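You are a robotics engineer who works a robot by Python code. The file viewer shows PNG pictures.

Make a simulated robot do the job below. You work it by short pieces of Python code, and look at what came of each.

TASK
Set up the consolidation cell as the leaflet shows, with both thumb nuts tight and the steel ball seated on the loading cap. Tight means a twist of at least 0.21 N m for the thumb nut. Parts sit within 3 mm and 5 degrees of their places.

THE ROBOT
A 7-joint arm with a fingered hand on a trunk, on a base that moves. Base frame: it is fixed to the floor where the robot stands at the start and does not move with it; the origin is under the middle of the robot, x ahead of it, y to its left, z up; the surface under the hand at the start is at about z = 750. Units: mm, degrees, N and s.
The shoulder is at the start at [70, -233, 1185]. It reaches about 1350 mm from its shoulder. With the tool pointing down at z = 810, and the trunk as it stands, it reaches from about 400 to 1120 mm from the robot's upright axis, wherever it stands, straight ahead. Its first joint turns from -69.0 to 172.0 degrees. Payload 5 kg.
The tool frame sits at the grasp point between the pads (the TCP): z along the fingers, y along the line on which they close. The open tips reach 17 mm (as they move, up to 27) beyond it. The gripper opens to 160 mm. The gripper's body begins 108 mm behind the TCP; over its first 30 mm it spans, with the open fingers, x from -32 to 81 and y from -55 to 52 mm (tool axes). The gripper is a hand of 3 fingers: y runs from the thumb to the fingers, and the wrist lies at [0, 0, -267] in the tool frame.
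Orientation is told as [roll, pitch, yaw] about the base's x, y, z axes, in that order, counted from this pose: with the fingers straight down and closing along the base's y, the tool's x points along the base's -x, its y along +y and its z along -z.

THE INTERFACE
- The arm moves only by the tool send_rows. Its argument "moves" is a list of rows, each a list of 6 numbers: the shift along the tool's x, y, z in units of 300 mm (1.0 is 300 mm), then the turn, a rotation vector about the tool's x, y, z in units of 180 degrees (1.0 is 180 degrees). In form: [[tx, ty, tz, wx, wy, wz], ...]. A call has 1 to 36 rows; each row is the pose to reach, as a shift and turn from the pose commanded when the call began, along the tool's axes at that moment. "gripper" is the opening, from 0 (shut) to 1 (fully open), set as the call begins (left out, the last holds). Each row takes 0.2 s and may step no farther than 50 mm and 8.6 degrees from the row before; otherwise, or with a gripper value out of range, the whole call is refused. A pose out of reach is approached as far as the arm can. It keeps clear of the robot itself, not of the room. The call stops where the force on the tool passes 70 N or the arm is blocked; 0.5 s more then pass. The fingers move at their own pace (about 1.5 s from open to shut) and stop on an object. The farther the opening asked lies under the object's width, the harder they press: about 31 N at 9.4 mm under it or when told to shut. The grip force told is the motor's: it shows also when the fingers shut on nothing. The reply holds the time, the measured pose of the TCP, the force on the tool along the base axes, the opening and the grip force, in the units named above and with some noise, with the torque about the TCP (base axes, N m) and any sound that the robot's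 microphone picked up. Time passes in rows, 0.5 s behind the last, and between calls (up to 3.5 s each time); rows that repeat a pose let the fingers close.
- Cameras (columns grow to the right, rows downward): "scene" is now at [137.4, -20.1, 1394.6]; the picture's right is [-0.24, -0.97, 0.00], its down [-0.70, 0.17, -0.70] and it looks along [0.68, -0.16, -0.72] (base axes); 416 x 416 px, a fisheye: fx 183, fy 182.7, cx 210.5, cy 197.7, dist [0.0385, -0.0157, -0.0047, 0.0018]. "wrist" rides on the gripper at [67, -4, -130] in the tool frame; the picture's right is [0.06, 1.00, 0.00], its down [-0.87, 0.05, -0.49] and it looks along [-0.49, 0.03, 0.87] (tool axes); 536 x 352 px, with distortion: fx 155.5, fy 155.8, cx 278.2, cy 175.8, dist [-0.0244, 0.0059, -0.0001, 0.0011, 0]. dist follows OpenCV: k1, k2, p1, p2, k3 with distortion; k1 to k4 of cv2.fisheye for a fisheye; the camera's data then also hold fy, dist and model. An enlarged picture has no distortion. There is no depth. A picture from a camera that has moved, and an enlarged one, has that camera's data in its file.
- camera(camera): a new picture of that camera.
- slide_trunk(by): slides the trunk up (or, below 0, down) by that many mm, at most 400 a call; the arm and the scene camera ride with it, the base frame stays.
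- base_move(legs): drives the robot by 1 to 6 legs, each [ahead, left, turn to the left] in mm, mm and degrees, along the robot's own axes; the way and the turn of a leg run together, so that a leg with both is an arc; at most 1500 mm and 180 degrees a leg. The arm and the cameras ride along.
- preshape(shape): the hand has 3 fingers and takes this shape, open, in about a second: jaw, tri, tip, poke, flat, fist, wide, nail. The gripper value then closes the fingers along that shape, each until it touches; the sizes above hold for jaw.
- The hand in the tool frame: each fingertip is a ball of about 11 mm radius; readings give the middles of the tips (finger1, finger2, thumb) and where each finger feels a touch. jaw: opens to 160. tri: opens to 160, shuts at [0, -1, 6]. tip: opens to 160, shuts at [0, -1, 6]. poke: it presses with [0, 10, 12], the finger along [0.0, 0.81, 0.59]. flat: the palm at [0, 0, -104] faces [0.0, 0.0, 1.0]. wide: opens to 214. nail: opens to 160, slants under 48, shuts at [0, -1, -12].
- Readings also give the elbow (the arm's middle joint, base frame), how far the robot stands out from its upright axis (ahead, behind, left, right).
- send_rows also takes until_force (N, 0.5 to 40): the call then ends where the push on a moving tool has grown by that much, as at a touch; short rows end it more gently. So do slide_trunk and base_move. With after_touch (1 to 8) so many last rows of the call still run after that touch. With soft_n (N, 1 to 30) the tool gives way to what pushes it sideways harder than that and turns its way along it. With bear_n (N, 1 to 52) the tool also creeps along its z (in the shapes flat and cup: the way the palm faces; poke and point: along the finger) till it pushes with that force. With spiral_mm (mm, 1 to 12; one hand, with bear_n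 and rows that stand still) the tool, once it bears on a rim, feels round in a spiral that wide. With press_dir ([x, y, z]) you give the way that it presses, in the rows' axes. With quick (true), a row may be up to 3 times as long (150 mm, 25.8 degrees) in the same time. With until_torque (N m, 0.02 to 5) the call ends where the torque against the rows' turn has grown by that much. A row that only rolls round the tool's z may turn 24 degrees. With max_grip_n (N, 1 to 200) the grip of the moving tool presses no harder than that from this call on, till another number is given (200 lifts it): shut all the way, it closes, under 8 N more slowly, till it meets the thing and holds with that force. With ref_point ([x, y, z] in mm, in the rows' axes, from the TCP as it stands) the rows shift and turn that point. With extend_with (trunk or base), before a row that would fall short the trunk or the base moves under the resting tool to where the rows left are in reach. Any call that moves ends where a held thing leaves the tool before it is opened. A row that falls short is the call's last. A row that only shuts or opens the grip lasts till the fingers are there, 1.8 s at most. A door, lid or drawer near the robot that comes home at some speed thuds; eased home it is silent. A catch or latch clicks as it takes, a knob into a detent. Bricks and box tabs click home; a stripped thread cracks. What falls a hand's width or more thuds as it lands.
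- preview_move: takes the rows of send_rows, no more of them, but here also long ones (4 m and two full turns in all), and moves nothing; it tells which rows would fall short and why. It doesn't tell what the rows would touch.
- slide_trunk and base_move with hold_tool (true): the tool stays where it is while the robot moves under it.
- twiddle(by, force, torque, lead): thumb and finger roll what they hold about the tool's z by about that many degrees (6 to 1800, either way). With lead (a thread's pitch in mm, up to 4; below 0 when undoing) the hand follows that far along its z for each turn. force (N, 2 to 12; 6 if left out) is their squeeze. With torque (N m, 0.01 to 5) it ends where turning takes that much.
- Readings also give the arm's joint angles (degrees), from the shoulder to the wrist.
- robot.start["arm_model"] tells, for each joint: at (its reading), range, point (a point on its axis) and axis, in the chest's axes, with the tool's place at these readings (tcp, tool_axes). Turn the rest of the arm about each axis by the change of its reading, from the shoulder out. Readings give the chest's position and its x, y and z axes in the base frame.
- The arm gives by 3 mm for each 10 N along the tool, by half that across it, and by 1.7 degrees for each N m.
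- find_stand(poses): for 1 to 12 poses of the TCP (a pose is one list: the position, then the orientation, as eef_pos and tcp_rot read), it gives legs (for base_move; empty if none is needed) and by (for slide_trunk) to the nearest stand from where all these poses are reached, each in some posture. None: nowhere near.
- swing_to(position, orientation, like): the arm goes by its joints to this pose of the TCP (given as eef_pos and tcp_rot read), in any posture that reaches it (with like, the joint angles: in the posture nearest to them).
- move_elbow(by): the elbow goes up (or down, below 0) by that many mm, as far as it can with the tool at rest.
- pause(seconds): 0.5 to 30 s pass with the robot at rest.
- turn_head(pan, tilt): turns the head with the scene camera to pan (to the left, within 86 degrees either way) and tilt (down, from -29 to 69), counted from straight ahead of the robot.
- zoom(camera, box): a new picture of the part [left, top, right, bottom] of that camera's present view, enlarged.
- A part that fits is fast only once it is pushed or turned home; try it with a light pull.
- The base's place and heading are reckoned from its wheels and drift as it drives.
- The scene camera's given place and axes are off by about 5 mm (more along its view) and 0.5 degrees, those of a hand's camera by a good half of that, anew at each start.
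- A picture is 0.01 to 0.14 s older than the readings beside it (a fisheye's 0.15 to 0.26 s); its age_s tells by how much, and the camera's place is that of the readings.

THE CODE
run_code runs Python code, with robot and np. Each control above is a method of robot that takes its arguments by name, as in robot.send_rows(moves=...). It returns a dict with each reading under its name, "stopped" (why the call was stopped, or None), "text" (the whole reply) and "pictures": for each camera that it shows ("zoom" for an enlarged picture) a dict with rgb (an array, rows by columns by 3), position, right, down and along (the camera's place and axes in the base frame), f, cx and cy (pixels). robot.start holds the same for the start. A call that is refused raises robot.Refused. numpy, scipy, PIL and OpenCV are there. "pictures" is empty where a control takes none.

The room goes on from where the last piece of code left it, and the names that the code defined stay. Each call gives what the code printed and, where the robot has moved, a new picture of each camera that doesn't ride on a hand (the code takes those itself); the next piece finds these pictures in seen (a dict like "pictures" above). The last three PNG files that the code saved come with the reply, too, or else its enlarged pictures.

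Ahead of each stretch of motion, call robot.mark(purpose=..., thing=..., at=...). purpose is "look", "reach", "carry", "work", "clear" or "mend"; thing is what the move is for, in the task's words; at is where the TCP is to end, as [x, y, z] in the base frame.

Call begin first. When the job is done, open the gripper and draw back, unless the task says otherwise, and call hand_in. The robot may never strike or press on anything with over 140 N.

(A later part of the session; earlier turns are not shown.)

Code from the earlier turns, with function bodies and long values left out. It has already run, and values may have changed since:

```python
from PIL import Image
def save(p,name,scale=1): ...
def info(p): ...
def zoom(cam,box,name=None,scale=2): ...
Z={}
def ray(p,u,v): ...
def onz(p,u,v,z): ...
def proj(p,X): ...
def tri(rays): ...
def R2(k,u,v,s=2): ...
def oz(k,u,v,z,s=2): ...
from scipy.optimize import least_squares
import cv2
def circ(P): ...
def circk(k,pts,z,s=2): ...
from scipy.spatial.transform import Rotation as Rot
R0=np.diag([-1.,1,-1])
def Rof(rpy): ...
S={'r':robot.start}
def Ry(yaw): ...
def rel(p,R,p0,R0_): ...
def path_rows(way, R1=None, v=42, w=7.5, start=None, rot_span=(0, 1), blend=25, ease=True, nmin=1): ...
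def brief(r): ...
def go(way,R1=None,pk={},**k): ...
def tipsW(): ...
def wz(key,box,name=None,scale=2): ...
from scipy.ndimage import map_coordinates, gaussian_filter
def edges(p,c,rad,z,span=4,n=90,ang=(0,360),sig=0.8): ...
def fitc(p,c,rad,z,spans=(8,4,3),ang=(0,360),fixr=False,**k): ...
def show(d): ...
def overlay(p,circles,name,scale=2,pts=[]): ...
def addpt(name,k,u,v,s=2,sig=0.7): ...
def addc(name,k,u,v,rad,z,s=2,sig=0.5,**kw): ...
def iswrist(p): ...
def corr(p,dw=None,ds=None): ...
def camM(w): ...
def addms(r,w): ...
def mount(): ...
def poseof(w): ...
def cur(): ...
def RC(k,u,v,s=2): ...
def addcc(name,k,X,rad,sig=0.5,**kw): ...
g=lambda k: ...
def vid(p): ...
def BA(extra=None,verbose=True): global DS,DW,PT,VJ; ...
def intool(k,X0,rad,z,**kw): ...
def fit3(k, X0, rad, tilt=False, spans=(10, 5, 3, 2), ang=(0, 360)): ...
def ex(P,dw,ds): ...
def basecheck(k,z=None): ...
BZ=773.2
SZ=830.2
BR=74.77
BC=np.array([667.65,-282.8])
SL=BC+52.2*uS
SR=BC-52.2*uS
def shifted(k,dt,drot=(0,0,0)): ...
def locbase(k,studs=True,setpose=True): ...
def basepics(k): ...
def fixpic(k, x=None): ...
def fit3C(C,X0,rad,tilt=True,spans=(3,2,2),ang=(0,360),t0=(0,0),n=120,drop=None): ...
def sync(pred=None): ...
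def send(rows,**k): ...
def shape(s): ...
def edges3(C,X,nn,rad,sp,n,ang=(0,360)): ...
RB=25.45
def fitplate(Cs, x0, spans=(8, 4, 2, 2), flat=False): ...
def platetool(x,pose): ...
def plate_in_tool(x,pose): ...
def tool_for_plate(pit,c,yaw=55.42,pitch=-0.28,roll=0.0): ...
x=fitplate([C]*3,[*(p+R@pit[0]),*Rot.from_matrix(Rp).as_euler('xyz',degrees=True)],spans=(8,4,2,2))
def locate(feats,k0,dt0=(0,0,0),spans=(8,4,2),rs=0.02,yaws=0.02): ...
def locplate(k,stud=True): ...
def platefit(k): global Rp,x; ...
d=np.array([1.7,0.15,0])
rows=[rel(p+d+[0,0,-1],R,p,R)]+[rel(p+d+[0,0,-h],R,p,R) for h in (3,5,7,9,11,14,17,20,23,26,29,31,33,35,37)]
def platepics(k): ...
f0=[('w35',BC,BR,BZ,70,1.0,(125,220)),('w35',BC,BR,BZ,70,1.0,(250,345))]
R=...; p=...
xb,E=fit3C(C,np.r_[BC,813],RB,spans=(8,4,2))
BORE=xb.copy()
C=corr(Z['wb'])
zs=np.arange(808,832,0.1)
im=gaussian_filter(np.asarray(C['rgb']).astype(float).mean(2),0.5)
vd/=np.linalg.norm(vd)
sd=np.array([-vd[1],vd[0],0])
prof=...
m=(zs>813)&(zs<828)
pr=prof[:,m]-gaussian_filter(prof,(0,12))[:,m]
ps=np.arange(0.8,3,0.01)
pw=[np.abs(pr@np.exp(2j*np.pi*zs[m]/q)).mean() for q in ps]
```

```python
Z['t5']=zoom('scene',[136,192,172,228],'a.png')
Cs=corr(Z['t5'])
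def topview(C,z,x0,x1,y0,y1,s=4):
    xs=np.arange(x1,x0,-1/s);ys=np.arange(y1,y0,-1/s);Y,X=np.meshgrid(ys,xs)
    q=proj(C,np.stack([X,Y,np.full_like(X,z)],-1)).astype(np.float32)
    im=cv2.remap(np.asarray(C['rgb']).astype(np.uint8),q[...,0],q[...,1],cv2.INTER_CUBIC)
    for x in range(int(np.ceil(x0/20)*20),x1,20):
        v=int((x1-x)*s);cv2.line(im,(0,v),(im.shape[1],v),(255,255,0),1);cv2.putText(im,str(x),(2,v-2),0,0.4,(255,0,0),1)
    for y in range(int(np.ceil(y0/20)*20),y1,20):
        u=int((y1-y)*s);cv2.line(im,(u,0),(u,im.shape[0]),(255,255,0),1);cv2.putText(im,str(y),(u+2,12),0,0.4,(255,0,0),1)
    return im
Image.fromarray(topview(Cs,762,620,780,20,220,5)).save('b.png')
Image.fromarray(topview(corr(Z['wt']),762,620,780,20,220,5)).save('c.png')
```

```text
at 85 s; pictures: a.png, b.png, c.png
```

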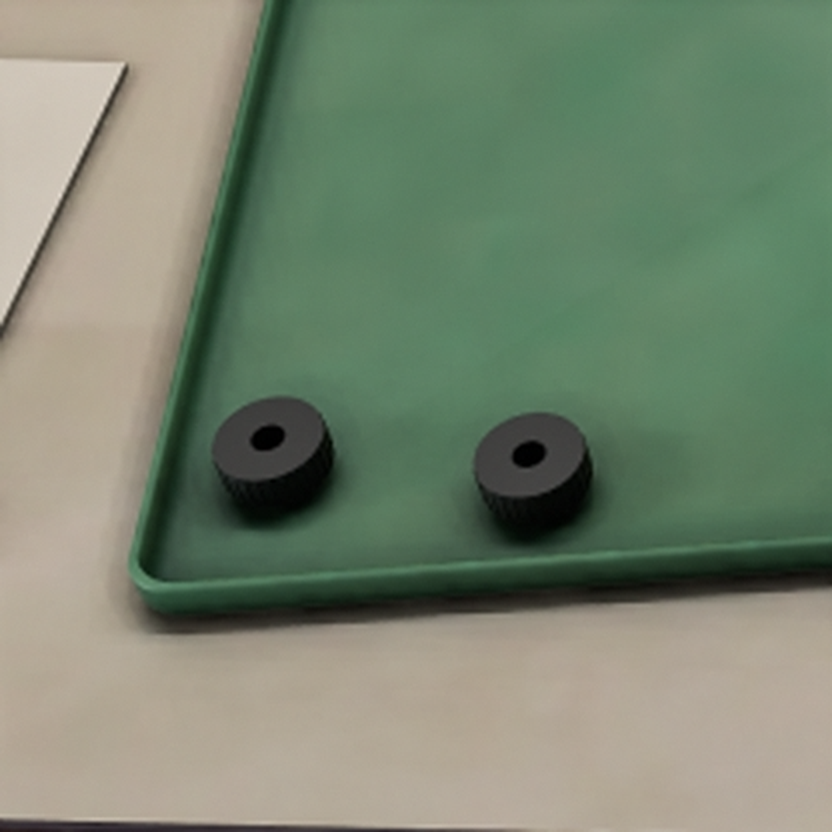

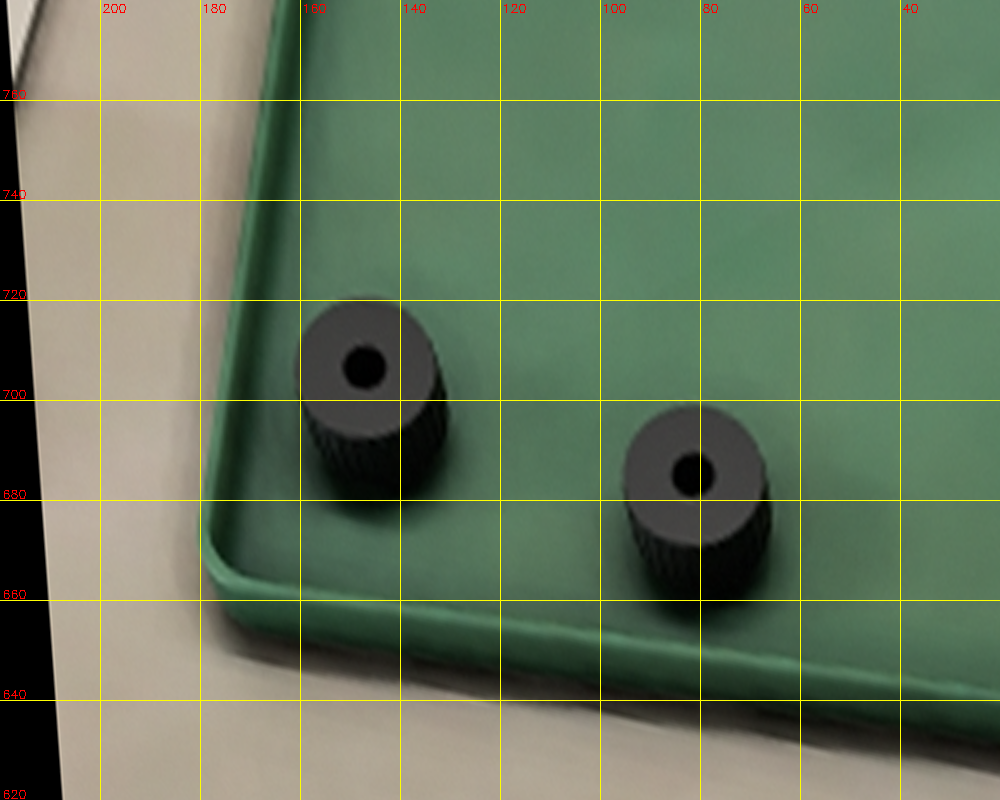

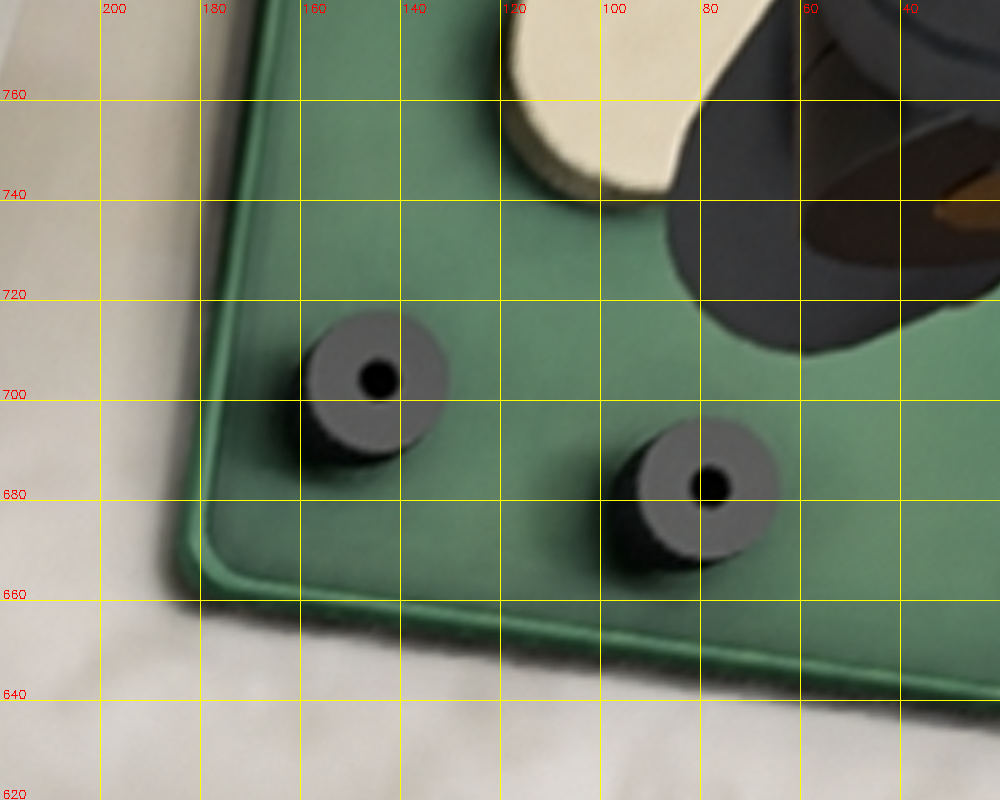

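```python
N2=PT['nut2'][:2].copy();Rg=Rof([0.6,0,-16]);tgt=np.r_[N2,797]-1.0*Rg[:,1]
robot.mark(purpose='reach',thing='thumb nut',at=[float(tgt[0]),float(tgt[1]),773])
shape('tip')
p,R=cur()
r=go([[p[0]+2,p[1]+90,866],[tgt[0],tgt[1]-40,845],tgt],Rg,pk=dict(blend=45,v=38,rot_span=(0.1,0.9)),gripper=0.22,max_grip_n=10)
wz('w36',[215,115,335,200],'a.png')
Z['h21']=zoom('scene',[138,185,178,225],'b.png')
```

```text
{'time_s': 85.6, 'stopped': None, 'eef_pos': [669.6, -279.8, 858.2], 'tcp_rot': [0.2, 0.3, 55.3], 'contact_force': [0.1, 0.7, -0.3], 'moment': [0.02, -0.01, 0.01], 'width': 159.5, 'grasp_force': 0.0, 'fingertips': [[14.9, 88.9, 7.5], [-15.0, 88.9, 7.4], [0.3, -90.3, 4.3]], 'joint angles': [118.2, 46.3, -123.1, 118.4, -70.7, 11.1, 13.1]}
  pose [ 669.43 -280.46  859.08] [ 0.22  0.25 55.34]
{'time_s': 89.2, 'stopped': None, 'eef_pos': [681.9, 79.4, 799.3], 'tcp_rot': [0.9, 0.1, -16.2], 'contact_force': [-0.3, -0.3, 0.0], 'moment': [0.06, -0.01, 0.02], 'width': 33.9, 'grasp_force': 0.0, 'fingertips': [[14.9, 27.6, 5.7], [-15.0, 27.7, 7.2], [-0.3, -30.4, 5.1]], 'joint angles': [103.5, 13.1, -110.1, 105.2, -69.4, 7.8, 107.6]}
   > joints allow a turn about the tool's z of: [60.0, -290.0]
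  pose [681.46  79.51 798.02] [  0.95   0.1  -16.18]
at 89 s; pictures: scene, a.png, b.png
```

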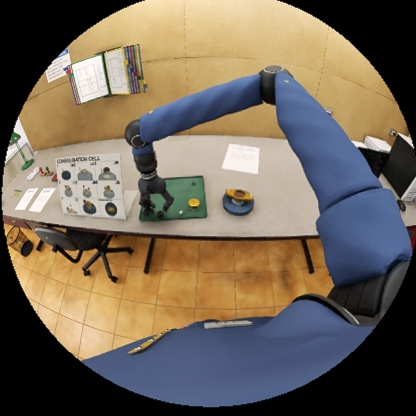

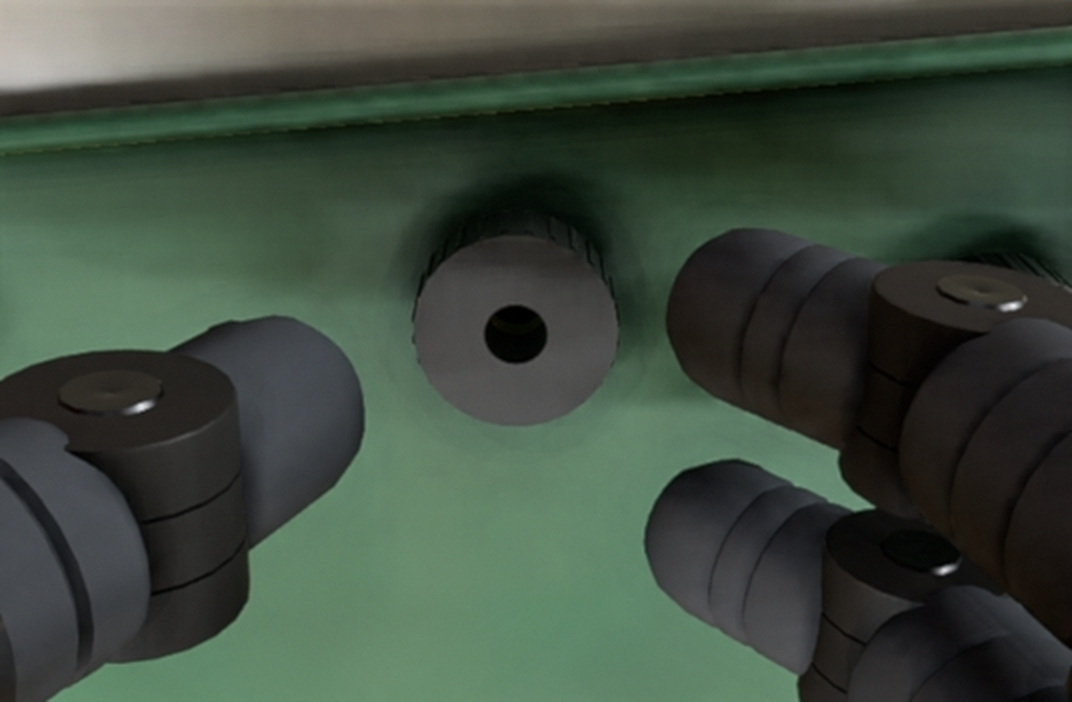

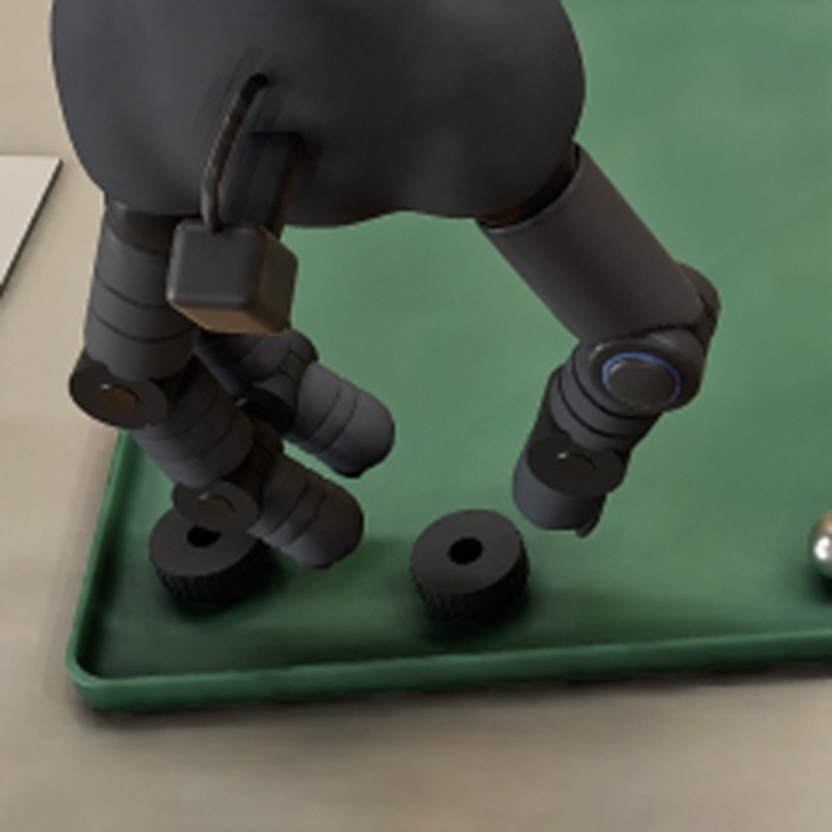

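```python
C=corr(Z['w36']);p,R=poseof(Z['w36'])
a=fitc(C,onz(C,258,167,766.9),4.25,766.9,spans=(3,2),n=40);b=fitc(C,a['c'],14.2,766.9,spans=(4,2));print(show(a),show(b))
t=R.T@(np.r_[a['c'],766.9]-p);print(t)
RN=b['r'];RNH=a['r']
p,R=cur();X=p+R@t;Rg=Rof([0.8,0,-16]);tgt=X-2.0*Rg[:,1]
r=go([[tgt[0],tgt[1],789],[tgt[0],tgt[1],770]],Rg,pk=dict(v=4,ease=False,blend=3,rot_span=(0,0.3)),until_force=2)
wz('w37',[225,130,325,200],'a.png')
C=corr(Z['w37']);p,R=poseof(Z['w37']);xn,E=fit3C(C,X,RN,tilt=False,spans=(14,6,3,2));print(R.T@(xn[:3]-p))
```

```text
{'c': array([679.74,  80.05]), 'r': 4.23, 'z': 766.9, 'med': 0.008, 'n': 40} {'c': array([679.69,  80.05]), 'r': 13.85, 'z': 766.9, 'med': 0.037, 'n': 87}
[ 2.15 -0.75 30.86]
{'time_s': 91.5, 'stopped': "stopped in row 8: the force on the tool changed by as much as was asked; the commanded pose now lies on the row's line, as far along as the tool got", 'eef_pos': [678.7, 75.5, 772.4], 'tcp_rot': [0.4, 0.1, -16.3], 'contact_force': [0.2, -0.1, 0.3], 'moment': [-0.02, 0.03, 0.03], 'width': 34.7, 'grasp_force': 0.0, 'fingertips': [[14.9, 27.6, 5.7], [-15.0, 27.7, 7.2], [-0.3, -30.4, 5.1]], 'joint angles': [101.7, 12.8, -111.0, 104.9, -69.0, 6.0, 107.4]}
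   > touch: [-, -, [-1.2, -32.8, 18.9]]
   > joints allow a turn about the tool's z of: [60.0, -290.0]
   > stopped in row 8: the force on the tool changed by as much as was asked; the commanded pose now lies on the row's line, as far along as the tool got
  pose [678.39  75.91 772.8 ] [  0.47   0.06 -16.26]
  centre [679.3   79.79 768.39] normal tilt xy [0. 0.] med 0.038 114
[-0.2   3.63  4.84]
at 92 s; pictures: scene, a.png
```

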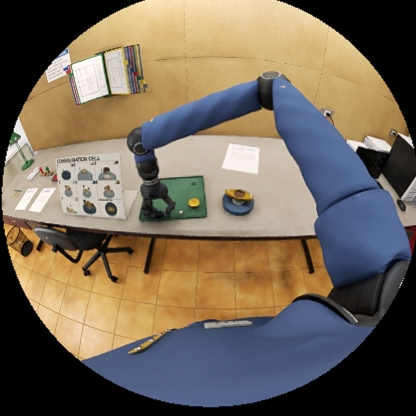

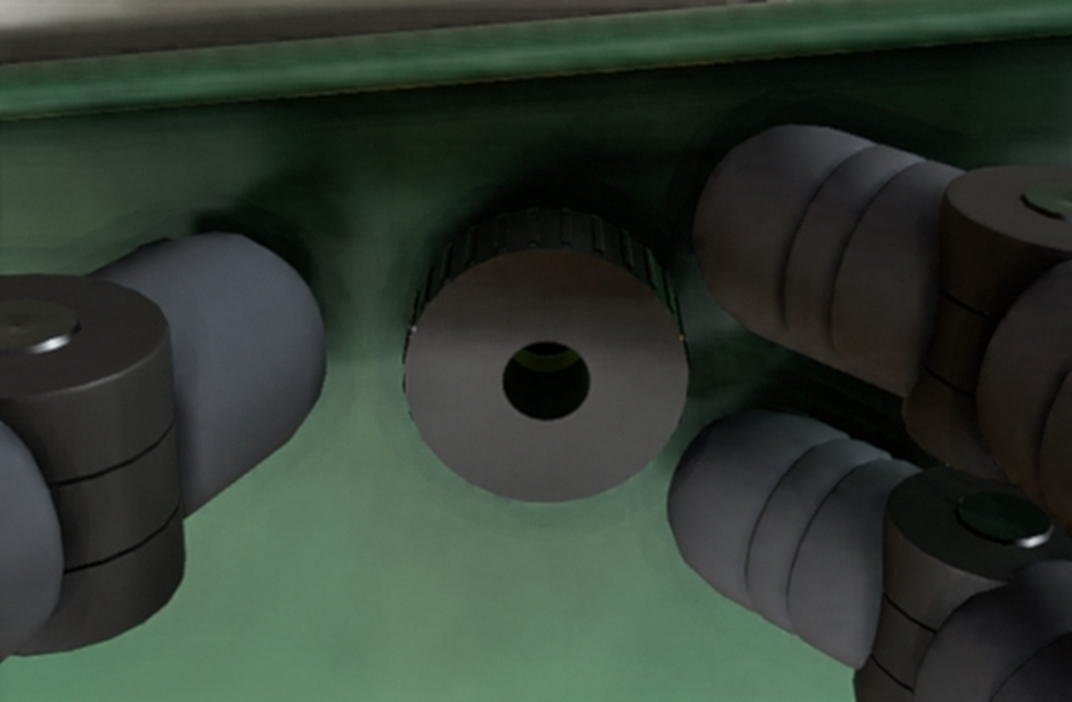

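```python
r=send([[0,1.6/300,0,0,0,0]]*4,gripper=0.0,max_grip_n=10)
robot.mark(purpose='carry',thing='thumb nut',at=[float(SL[0]),float(SL[1]),848])
p,R=cur()
r=go([p+[0,0,22]],pk=dict(v=8))
wz('w38',[225,130,325,200],'a.png')
def nutfit(C,X0,spans=(10,5,3,2)):
    x,E=fit3C(C,X0,RN,tilt=False,spans=spans);x2,E=fit3C(C,x[:3],RN,tilt=True,spans=(2,2));xh,E=fit3C(C,x[:3],RNH,tilt=False,spans=(3,2),n=40);return x,x2,xh
C=corr(Z['w38']);p,R=poseof(Z['w38']);xn,xn2,xh=nutfit(C,p+R@[0,2,5]);print(R.T@(xn[:3]-p),np.degrees(R.T@np.r_[xn2[3:],1]))
Z['h22']=zoom('scene',[143,190,173,220],'b.png')
```

```text
{'time_s': 92.8, 'stopped': None, 'eef_pos': [679.6, 78.9, 773.0], 'tcp_rot': [0.5, 0.1, -16.3], 'contact_force': [-1.1, -0.3, 0.3], 'moment': [-0.01, -0.03, 0.0], 'width': 17.4, 'grasp_force': 6.9, 'fingertips': [[14.7, 18.3, 6.3], [-14.8, 19.1, 6.9], [-0.9, -20.2, 5.1]], 'joint angles': [101.7, 12.7, -110.8, 104.8, -69.0, 6.0, 107.4]}
   > mean force: [-0.21, -0.01, 0.29]
   > touch: [[8.9, 12.4, 5.8], [-11.2, 12.3, 7.5], [-0.2, -11.4, 4.4]]
   > joints allow a turn about the tool's z of: [60.0, -290.0]
  pose [679.21  78.13 772.99] [  0.54   0.12 -16.25]
{'time_s': 93.9, 'stopped': None, 'eef_pos': [679.2, 77.4, 796.4], 'tcp_rot': [0.5, 0.0, -16.3], 'contact_force': [-0.5, -0.1, -0.7], 'moment': [-0.02, 0.01, -0.02], 'width': 17.5, 'grasp_force': 7.5, 'fingertips': [[14.7, 18.3, 6.3], [-14.8, 19.1, 6.9], [-0.9, -20.2, 5.1]], 'joint angles': [103.0, 13.1, -109.7, 105.3, -70.2, 7.4, 107.7]}
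   > touch: [[8.8, 11.8, 6.5], [-11.8, 12.6, 7.0], [-0.1, -12.2, 4.4]]
   > joints allow a turn about the tool's z of: [60.0, -290.0]
  pose [679.05  78.14 795.89] [  0.57   0.02 -16.24]
  centre [679.61  80.55 789.98] normal tilt xy [0. 0.] med 0.097 89
  centre [678.77  80.8  791.76] normal tilt xy [2.31 0.51] med 0.06 88
  centre [678.73  80.71 791.73] normal tilt xy [0. 0.] med 0.04 38
[-0.39  1.76  6.32] [ -2.03   1.77 -57.28]
at 94 s; pictures: scene, a.png, b.png
```

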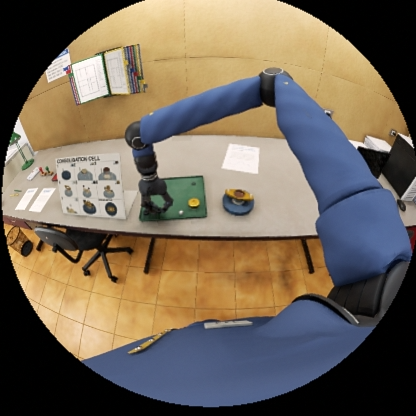

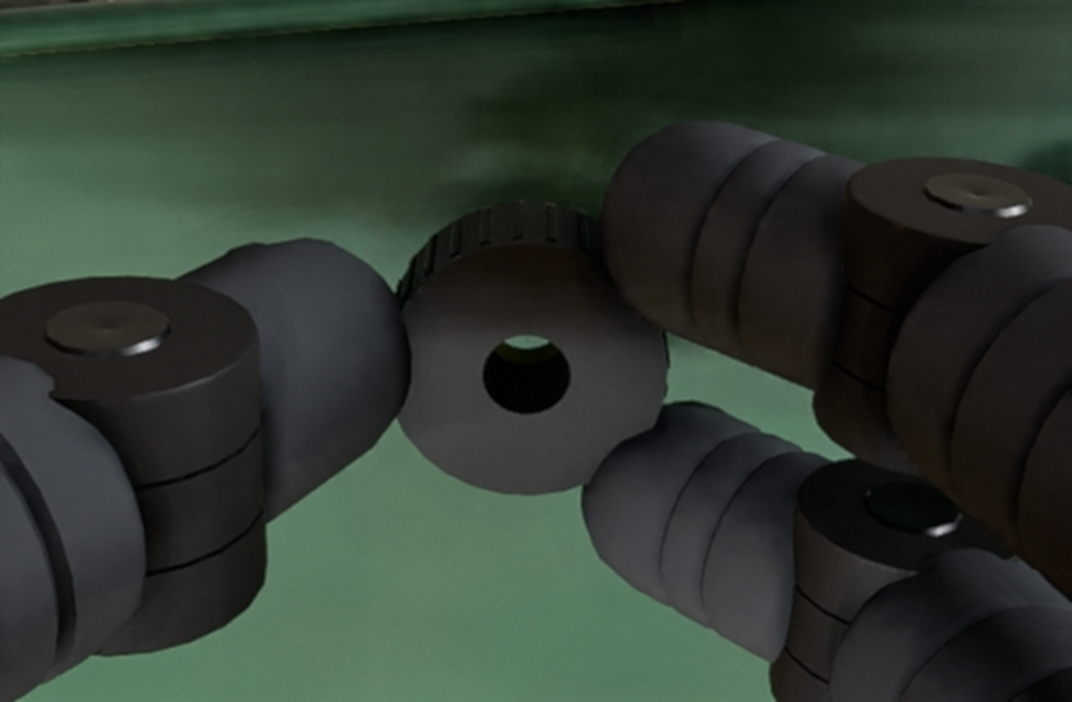

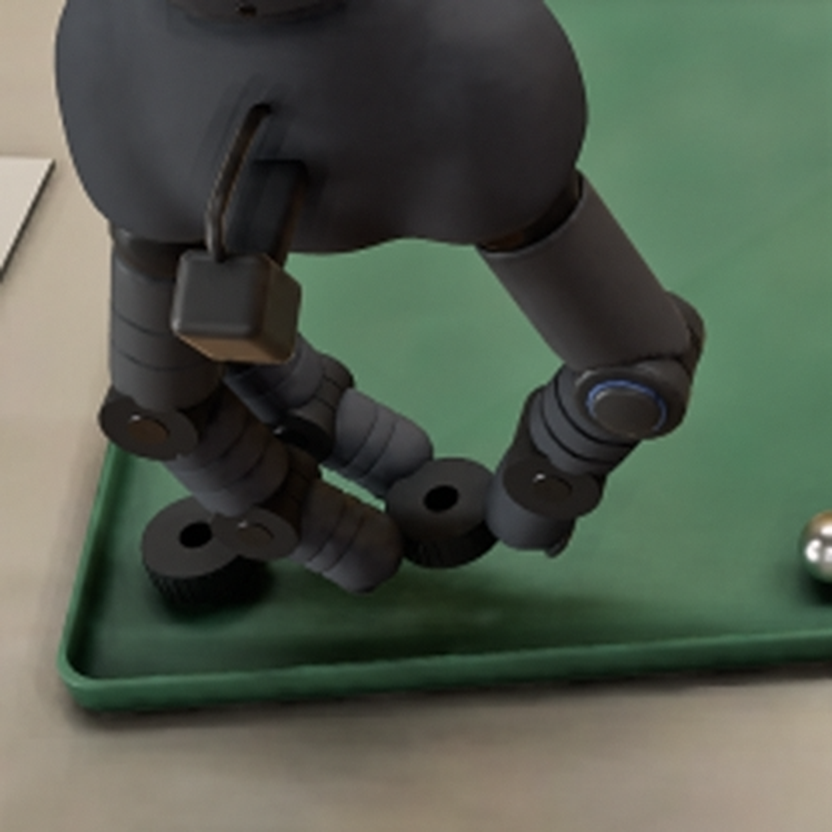

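```python
def fitnut(C,X0,t0=(0,0),H=14.0,spans=(4,3,2),Rt=None,name=None,fixH=True):
    # Rt: tool axes; arcs are chosen in the tool frame (0 = toward the camera)
    az=np.degrees(np.arctan2(Rt[1,0],Rt[0,0]))
    x=np.r_[X0,np.radians(t0),H].astype(float)
    def geo(x):
        nn=np.array([x[3],x[4],1.]);nn/=np.linalg.norm(nn)
        return nn,[(x[:3],RN,(az+155,az+235),40,1),(x[:3],RN,(az-30,az+60),40,.6),(x[:3],RNH,(0,360),40,1),(x[:3]-x[5]*nn,RN+0.15,(az-25,az+45),30,0.7)]
    for sp in spans:
        nn,g=geo(x);EE=[edges3(C,X,nn,rad,sp,n,ang) for X,rad,ang,n,w in g]
        def res(x,split=False):
            nn,g=geo(x);out=[]
            for (X,rad,ang,n,w),E in zip(g,EE):
                D=C['along']+np.outer((E[:,0]-C['cx'])/C['f'],C['right'])+np.outer((E[:,1]-C['cy'])/C['f'],C['down']);O=C['position']
                P=O+D*(((X-O)@nn)/(D@nn))[:,None];out.append((np.linalg.norm(P-X,axis=1)-rad)*w)
            return out if split else np.concatenate(out+[[(x[5]-H)*10] if fixH else x[3:5]*300])
        x=least_squares(res,x,loss='cauchy',f_scale=0.1).x
    print('  nut',x[:3],'tilt',np.degrees(x[3:5]),'H',x[5].round(2),[(len(o),float(np.median(o).round(2)),float(np.median(np.abs(o)).round(2))) for o in res(x,True) if len(o)])
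    if name:
        im=np.array(Image.fromarray((255*(np.asarray(C['rgb'])/255.)**0.6).astype(np.uint8)).resize((1072,702),Image.LANCZOS))
        for E in EE:
            for u,v in (E+.5)*2-.5: cv2.circle(im,(int(round(u)),int(round(v))),1,(255,0,0),-1)
        Image.fromarray(im).save(name)
    return x
p,R=poseof(Z['w37']);x37=fitnut(corr(Z['w37']),[679.3,79.8,768.4],H=14.5,Rt=R,name='a.png',fixH=False,spans=(4,3,2));HN=x37[5]
x37=fitnut(corr(Z['w37']),x37[:3],H=HN,Rt=R);print(R.T@(x37[:3]-p))
p,R=poseof(Z['w38']);x38=fitnut(corr(Z['w38']),[678.75,80.75,791.7],H=HN,Rt=R,name='b.png');print(R.T@(x38[:3]-p),np.degrees(R.T@np.r_[x38[3:5],1]))
```

```text
nut [679.31  79.79 768.41] tilt [0. 0.] H 15.1 [(40, -0.01, 0.03), (35, -0.01, 0.02), (40, 0.04, 0.04), (19, -0.01, 0.1)]
  nut [679.28  79.8  768.46] tilt [0.09 0.14] H 15.1 [(40, -0.01, 0.03), (35, -0.01, 0.02), (40, 0.04, 0.04), (22, -0.03, 0.09)]
[-0.16  3.63  4.77]
  nut [678.88  80.66 791.56] tilt [ 1.98 -0.37] H 15.1 [(34, -0.01, 0.03), (30, -0.02, 0.02), (40, 0.03, 0.03), (15, -0.01, 0.05)]
[0.35 1.68 4.74] [ -1.96   0.83 -57.29]
at 94 s; pictures: a.png, b.png
```

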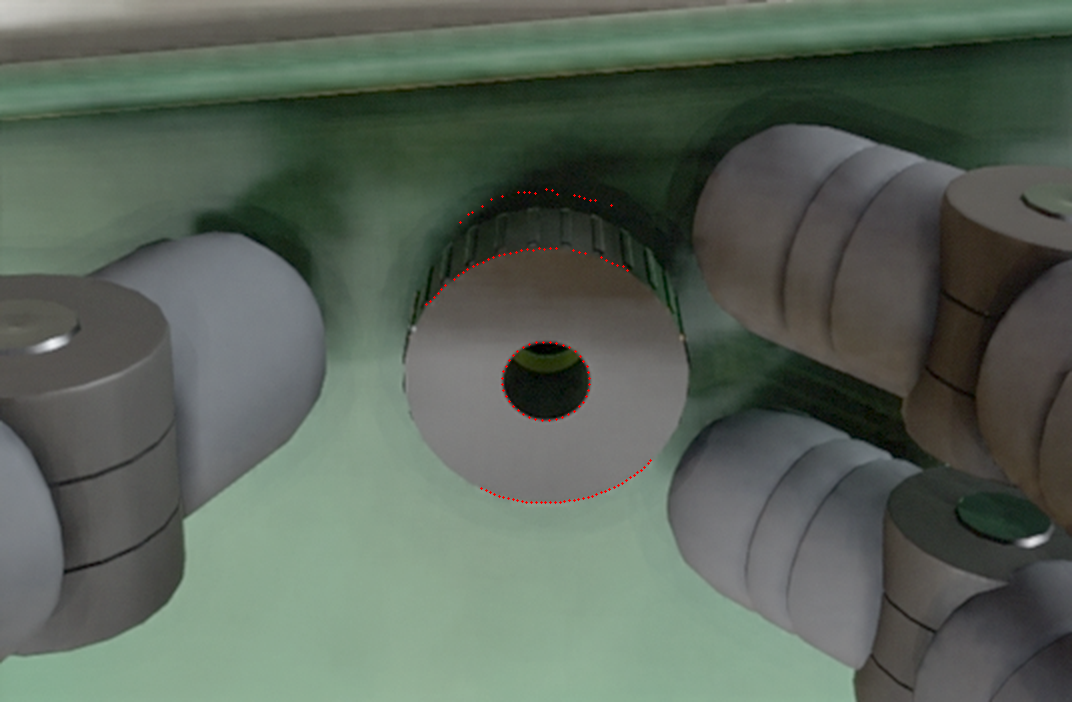

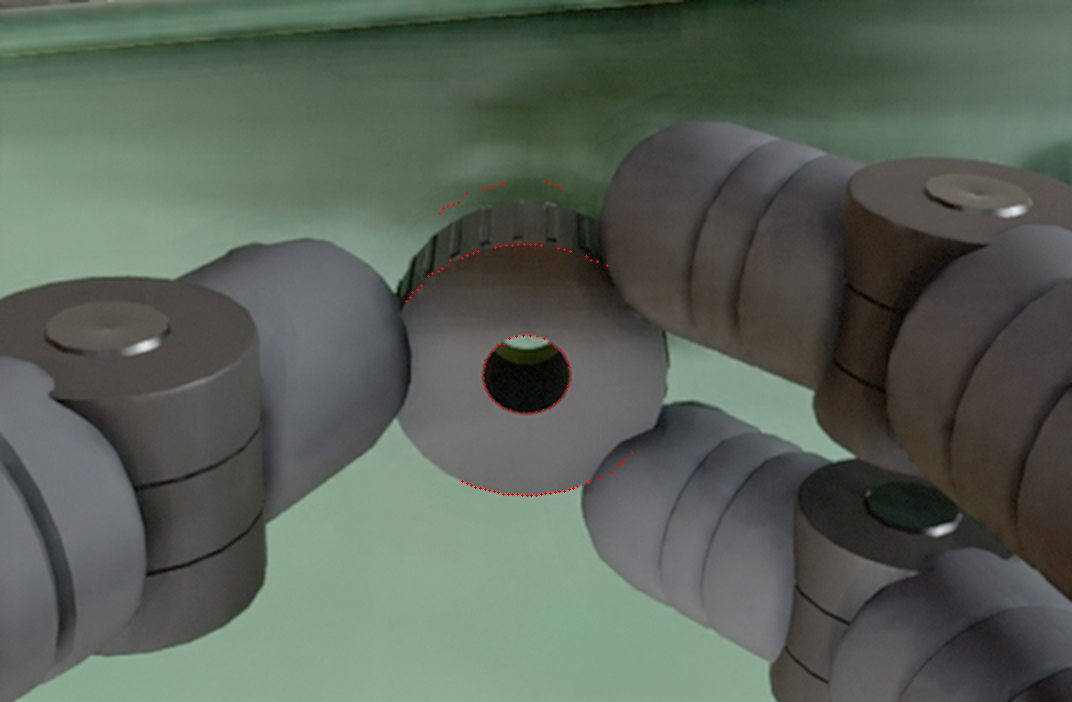

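```python
HN=14.5
def nut_in_tool(x,pose):
    p,R=pose;n=np.r_[x[3:5],1];n/=np.linalg.norm(n);return R.T@(x[:3]-p),R.T@n
def tool_for_nut(nit,top,yaw,frac=1.0):
    t,n=nit;R=Ry(yaw);nw=R@n;ax=np.cross(nw,[0,0,1]);R=Rot.from_rotvec(ax*frac).as_matrix()@R
    bot=t-HN*n;return np.asarray(top)-[0,0,HN]-R@bot,R
nit=nut_in_tool(x38,poseof(Z['w38']))
tgt,Rg=tool_for_nut(nit,np.r_[SL,SZ+HN+7],145,0.9);print(tgt,Rot.from_matrix(Rg@R0).as_euler('xyz',degrees=True))
p,R=cur()
rows=path_rows([[p[0]+2,p[1]-30,840],[tgt[0],tgt[1]+40,872],[tgt[0],tgt[1],872],tgt],Rg,v=30,w=8.3,blend=25,rot_span=(0.0,0.97));print(len(rows))
print(robot.preview_move(moves=[[float(a) for a in q] for q in rows])['text'])
```

```text
[ 698.06 -238.27  856.43] [  0.75  -1.77 144.99]
26
every row is in reach
fingertips at the last pose, as now bent (base frame): [[700.0, -262.0, 850.0], [676.0, -245.0, 850.0], [711.0, -221.0, 851.0]]
at 94 s; pictures: scene
```

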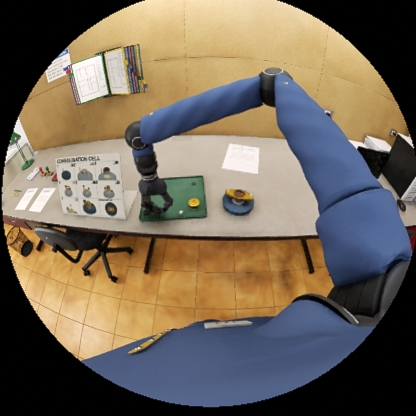

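```python
r=send(rows)
wz('w39',[180,50,400,260],'a.png');wz('w39n',[225,130,325,200])
Z['h23']=zoom('scene',[213,172,253,212],'b.png')
```

```text
{'time_s': 99.6, 'stopped': None, 'eef_pos': [700.3, -238.7, 855.7], 'tcp_rot': [0.6, -1.5, 145.0], 'contact_force': [-0.4, 0.5, 0.0], 'moment': [0.0, -0.01, -0.01], 'width': 16.9, 'grasp_force': 7.1, 'fingertips': [[14.7, 18.3, 6.3], [-14.8, 19.1, 6.9], [-0.9, -20.2, 5.1]], 'joint angles': [118.4, 39.6, -125.6, 113.6, -66.7, 14.6, -75.1]}
   > touch: [[8.6, 11.6, 6.0], [-10.9, 12.5, 7.1], [-0.2, -10.3, 4.9]]
   > joints allow a turn about the tool's z of: [250.0, -100.0]
  pose [ 699.99 -238.17  855.9 ] [  0.59  -1.53 145.03]
at 100 s; pictures: scene, a.png, b.png
```

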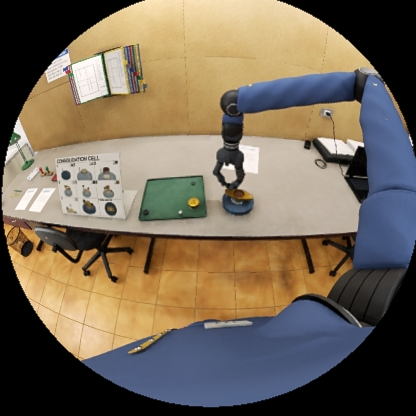

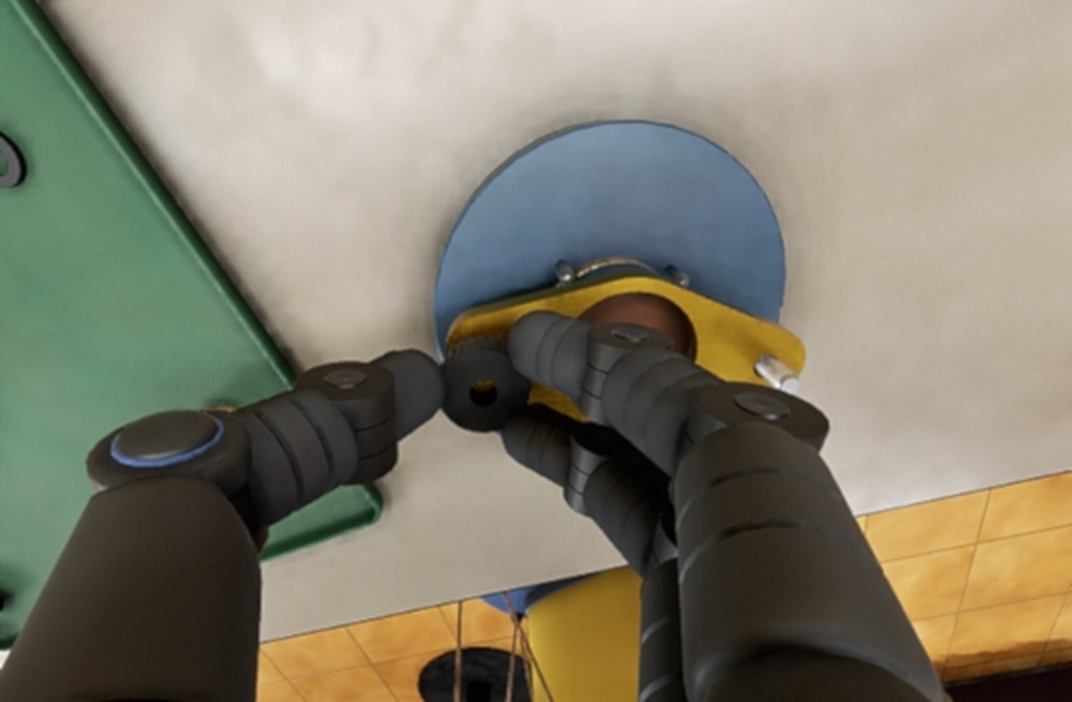

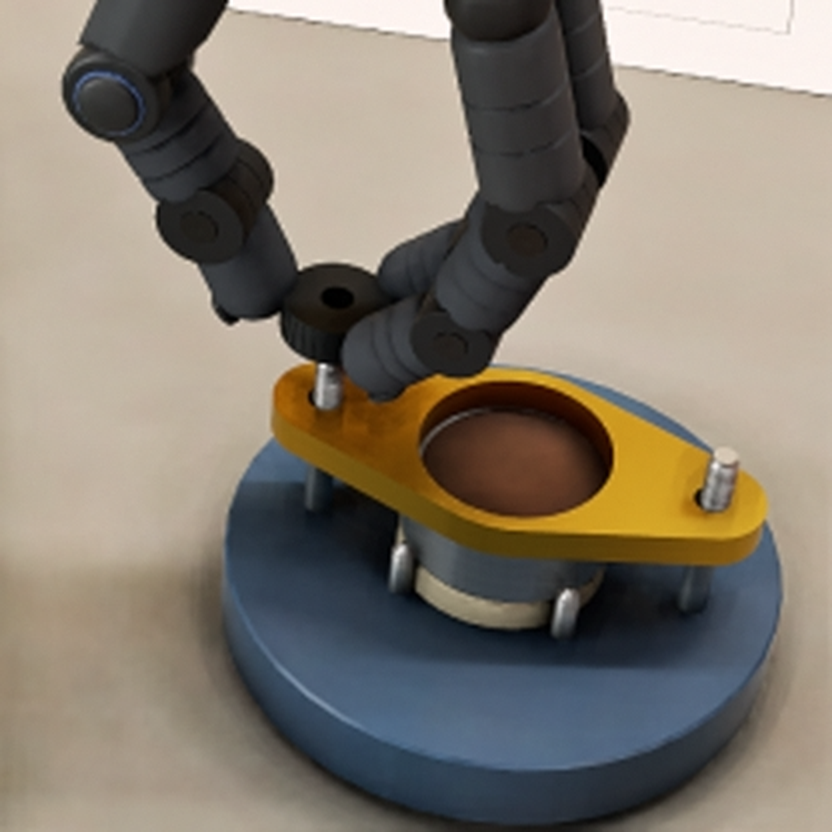

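```python
wz('w39r',[300,140,380,200])
PZ=812.3
f0=[('w39',BC,BR,BZ,120,1.0,(230,390))]
locate(f0,'w39',spans=(6,3,2))
p,R=locate(f0+[('w39r',BORE[:2],RB,PZ,40,0.7,(250,350),2),('w39r',SR,2.95,SZ,20,1.0,(270,450),2)],'w39',dt0=S['fix'][:3],spans=(3,2));S['pose']=(p,R)
nw=R@nit[1]
xn=fitnut(fixpic('w39n'),p+R@nit[0],t0=np.degrees(nw[:2]),H=10.6,Rt=R,name='c.png');print(R.T@(xn[:3]-p))
n=np.r_[xn[3:5],1];print('bottom - stud',xn[:3]-HN*n-np.r_[SL,SZ])
overlay(fixpic('w39'),[(BC,BR,BZ),(BORE[:2],RB,PZ),(SR,2.95,SZ)],'a.png')
Cs=corr(Z['h23']);db=fitc(Cs,BC,75,BZ,spans=(5,3,2),n=180);print(show(db));sr=fitc(Cs,SR,2.95,SZ,spans=(3,2),n=30);print(show(sr),sr['c']-SR)
h=fitc(Cs,onz(Cs,169,148.5,xn[2]),RNH,xn[2],spans=(3,2),n=30);print(show(h),h['c']-(sr['c']-SR)-SL)
overlay(Cs,[(SL+sr['c']-SR,4,z) for z in (PZ,SZ-3,xn[2])],'b.png',scale=3)
```

```text
locate dt [-2.76 -3.1  -3.6 ] drot [ 0. -0.  0.] TCP [ 698.85 -240.63  851.97] [  0.58  -1.56 145.05] [(116, 0.15)]
 locate dt [-2.74 -2.76 -2.49] drot [ 0.01 -0.02 -0.02] TCP [ 698.92 -240.27  853.07] [  0.57  -1.54 145.04] [(118, 0.19), (16, 0.32), (20, 0.19)]
  nut [ 697.68 -241.53  847.08] tilt [ 0.57 -1.79] H 10.6 [(32, -0.01, 0.02), (30, -0.01, 0.03), (39, 0.07, 0.07), (29, -0.02, 0.05)]
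[-0.12  1.68  6.01]
bottom - stud [ 0.26 -1.26  2.38]
{'c': array([ 667.3 , -282.73]), 'r': 75.01, 'z': 773.2, 'med': 0.106, 'n': 147}
{'c': array([ 637.65, -325.52]), 'r': 2.89, 'z': 830.2, 'med': 0.056, 'n': 29} [-0.38  0.25]
{'c': array([ 700.05, -241.04]), 'r': 4.22, 'z': np.float64(847.0785159043628), 'med': 0.024, 'n': 30} [ 3.15 -1.47]
at 100 s; pictures: c.png, a.png, b.png
```

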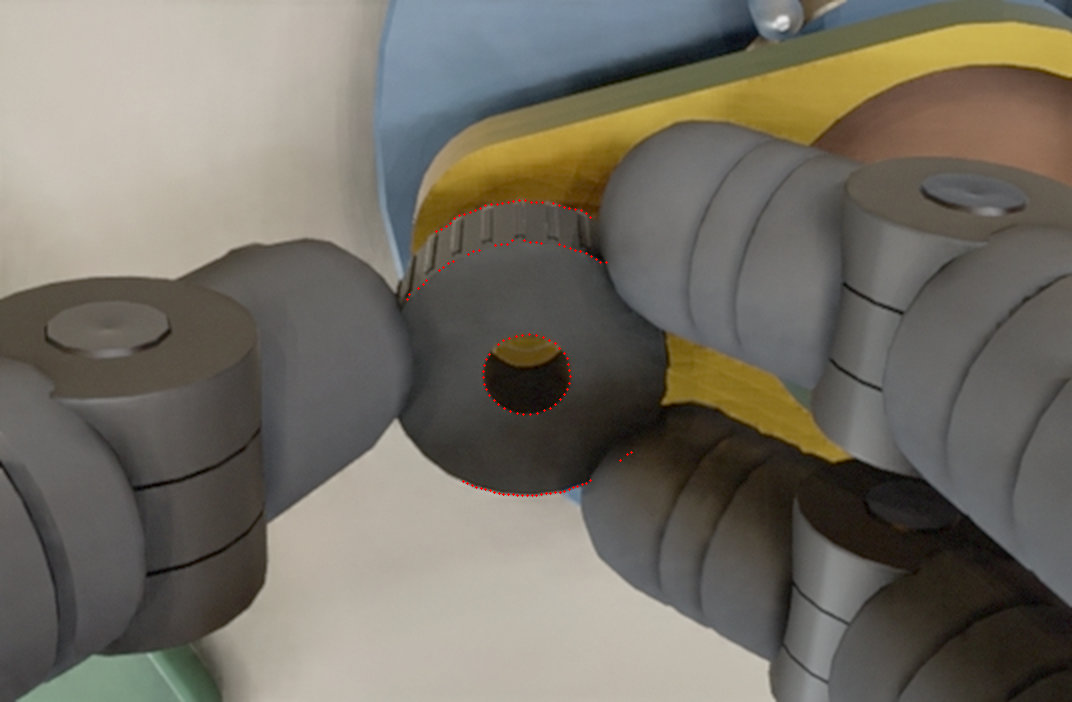

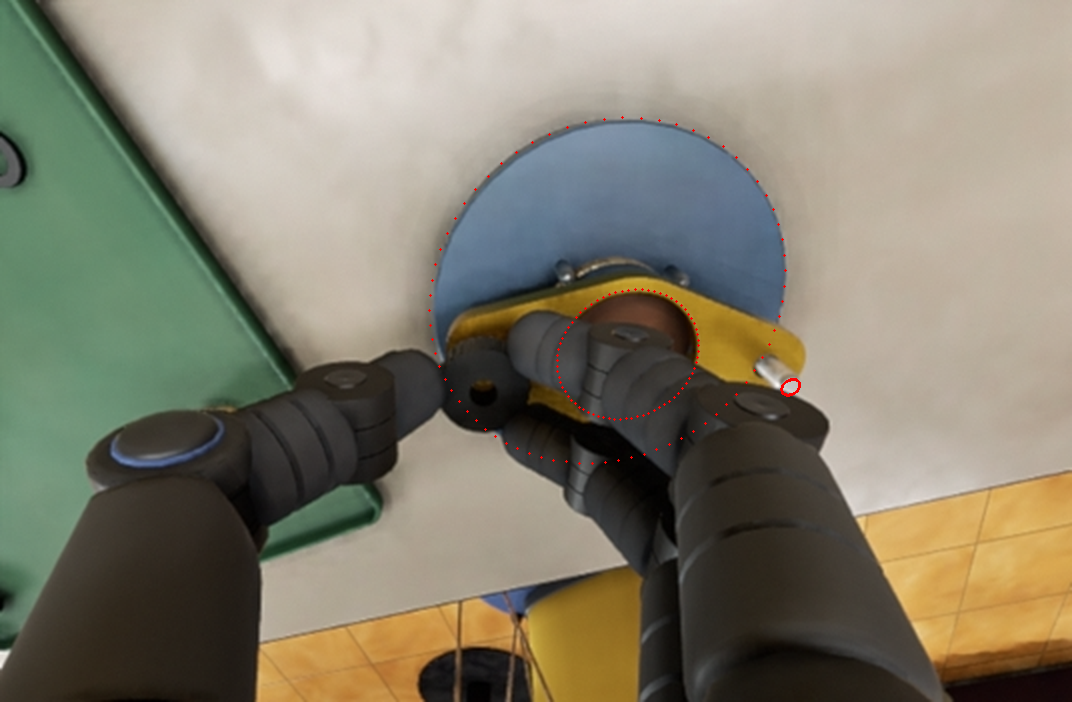

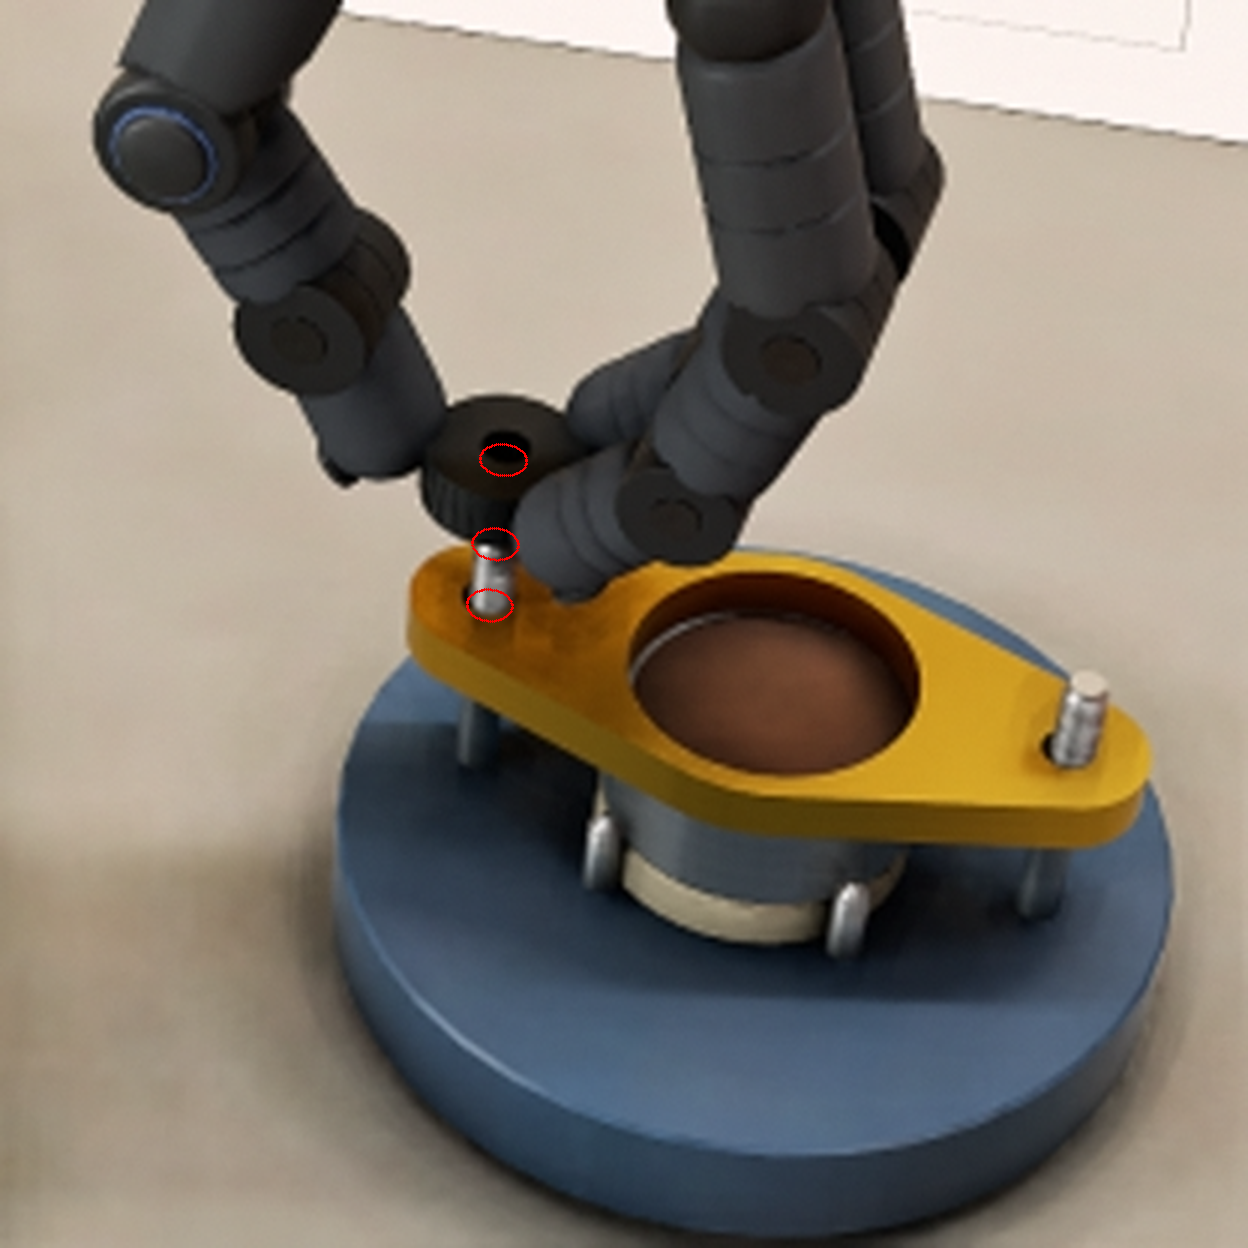

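```python
wz('w39t',[250,85,380,175]);wz('w39q',[280,135,360,190])
C=corr(Z['w39r']);save(Z['w39t'],'b.png',2);save(Z['w39r'],'c.png',2)
overlay(corr(Z['w39t']),[(BC,BR,BZ),(BC,75,BZ-22),(BORE[:2],RB,PZ),(SR,2.95,SZ)],'a.png',pts=[PT['pinA'],PT['pinC']])
```

```text
at 100 s; pictures: b.png, c.png, a.png
```

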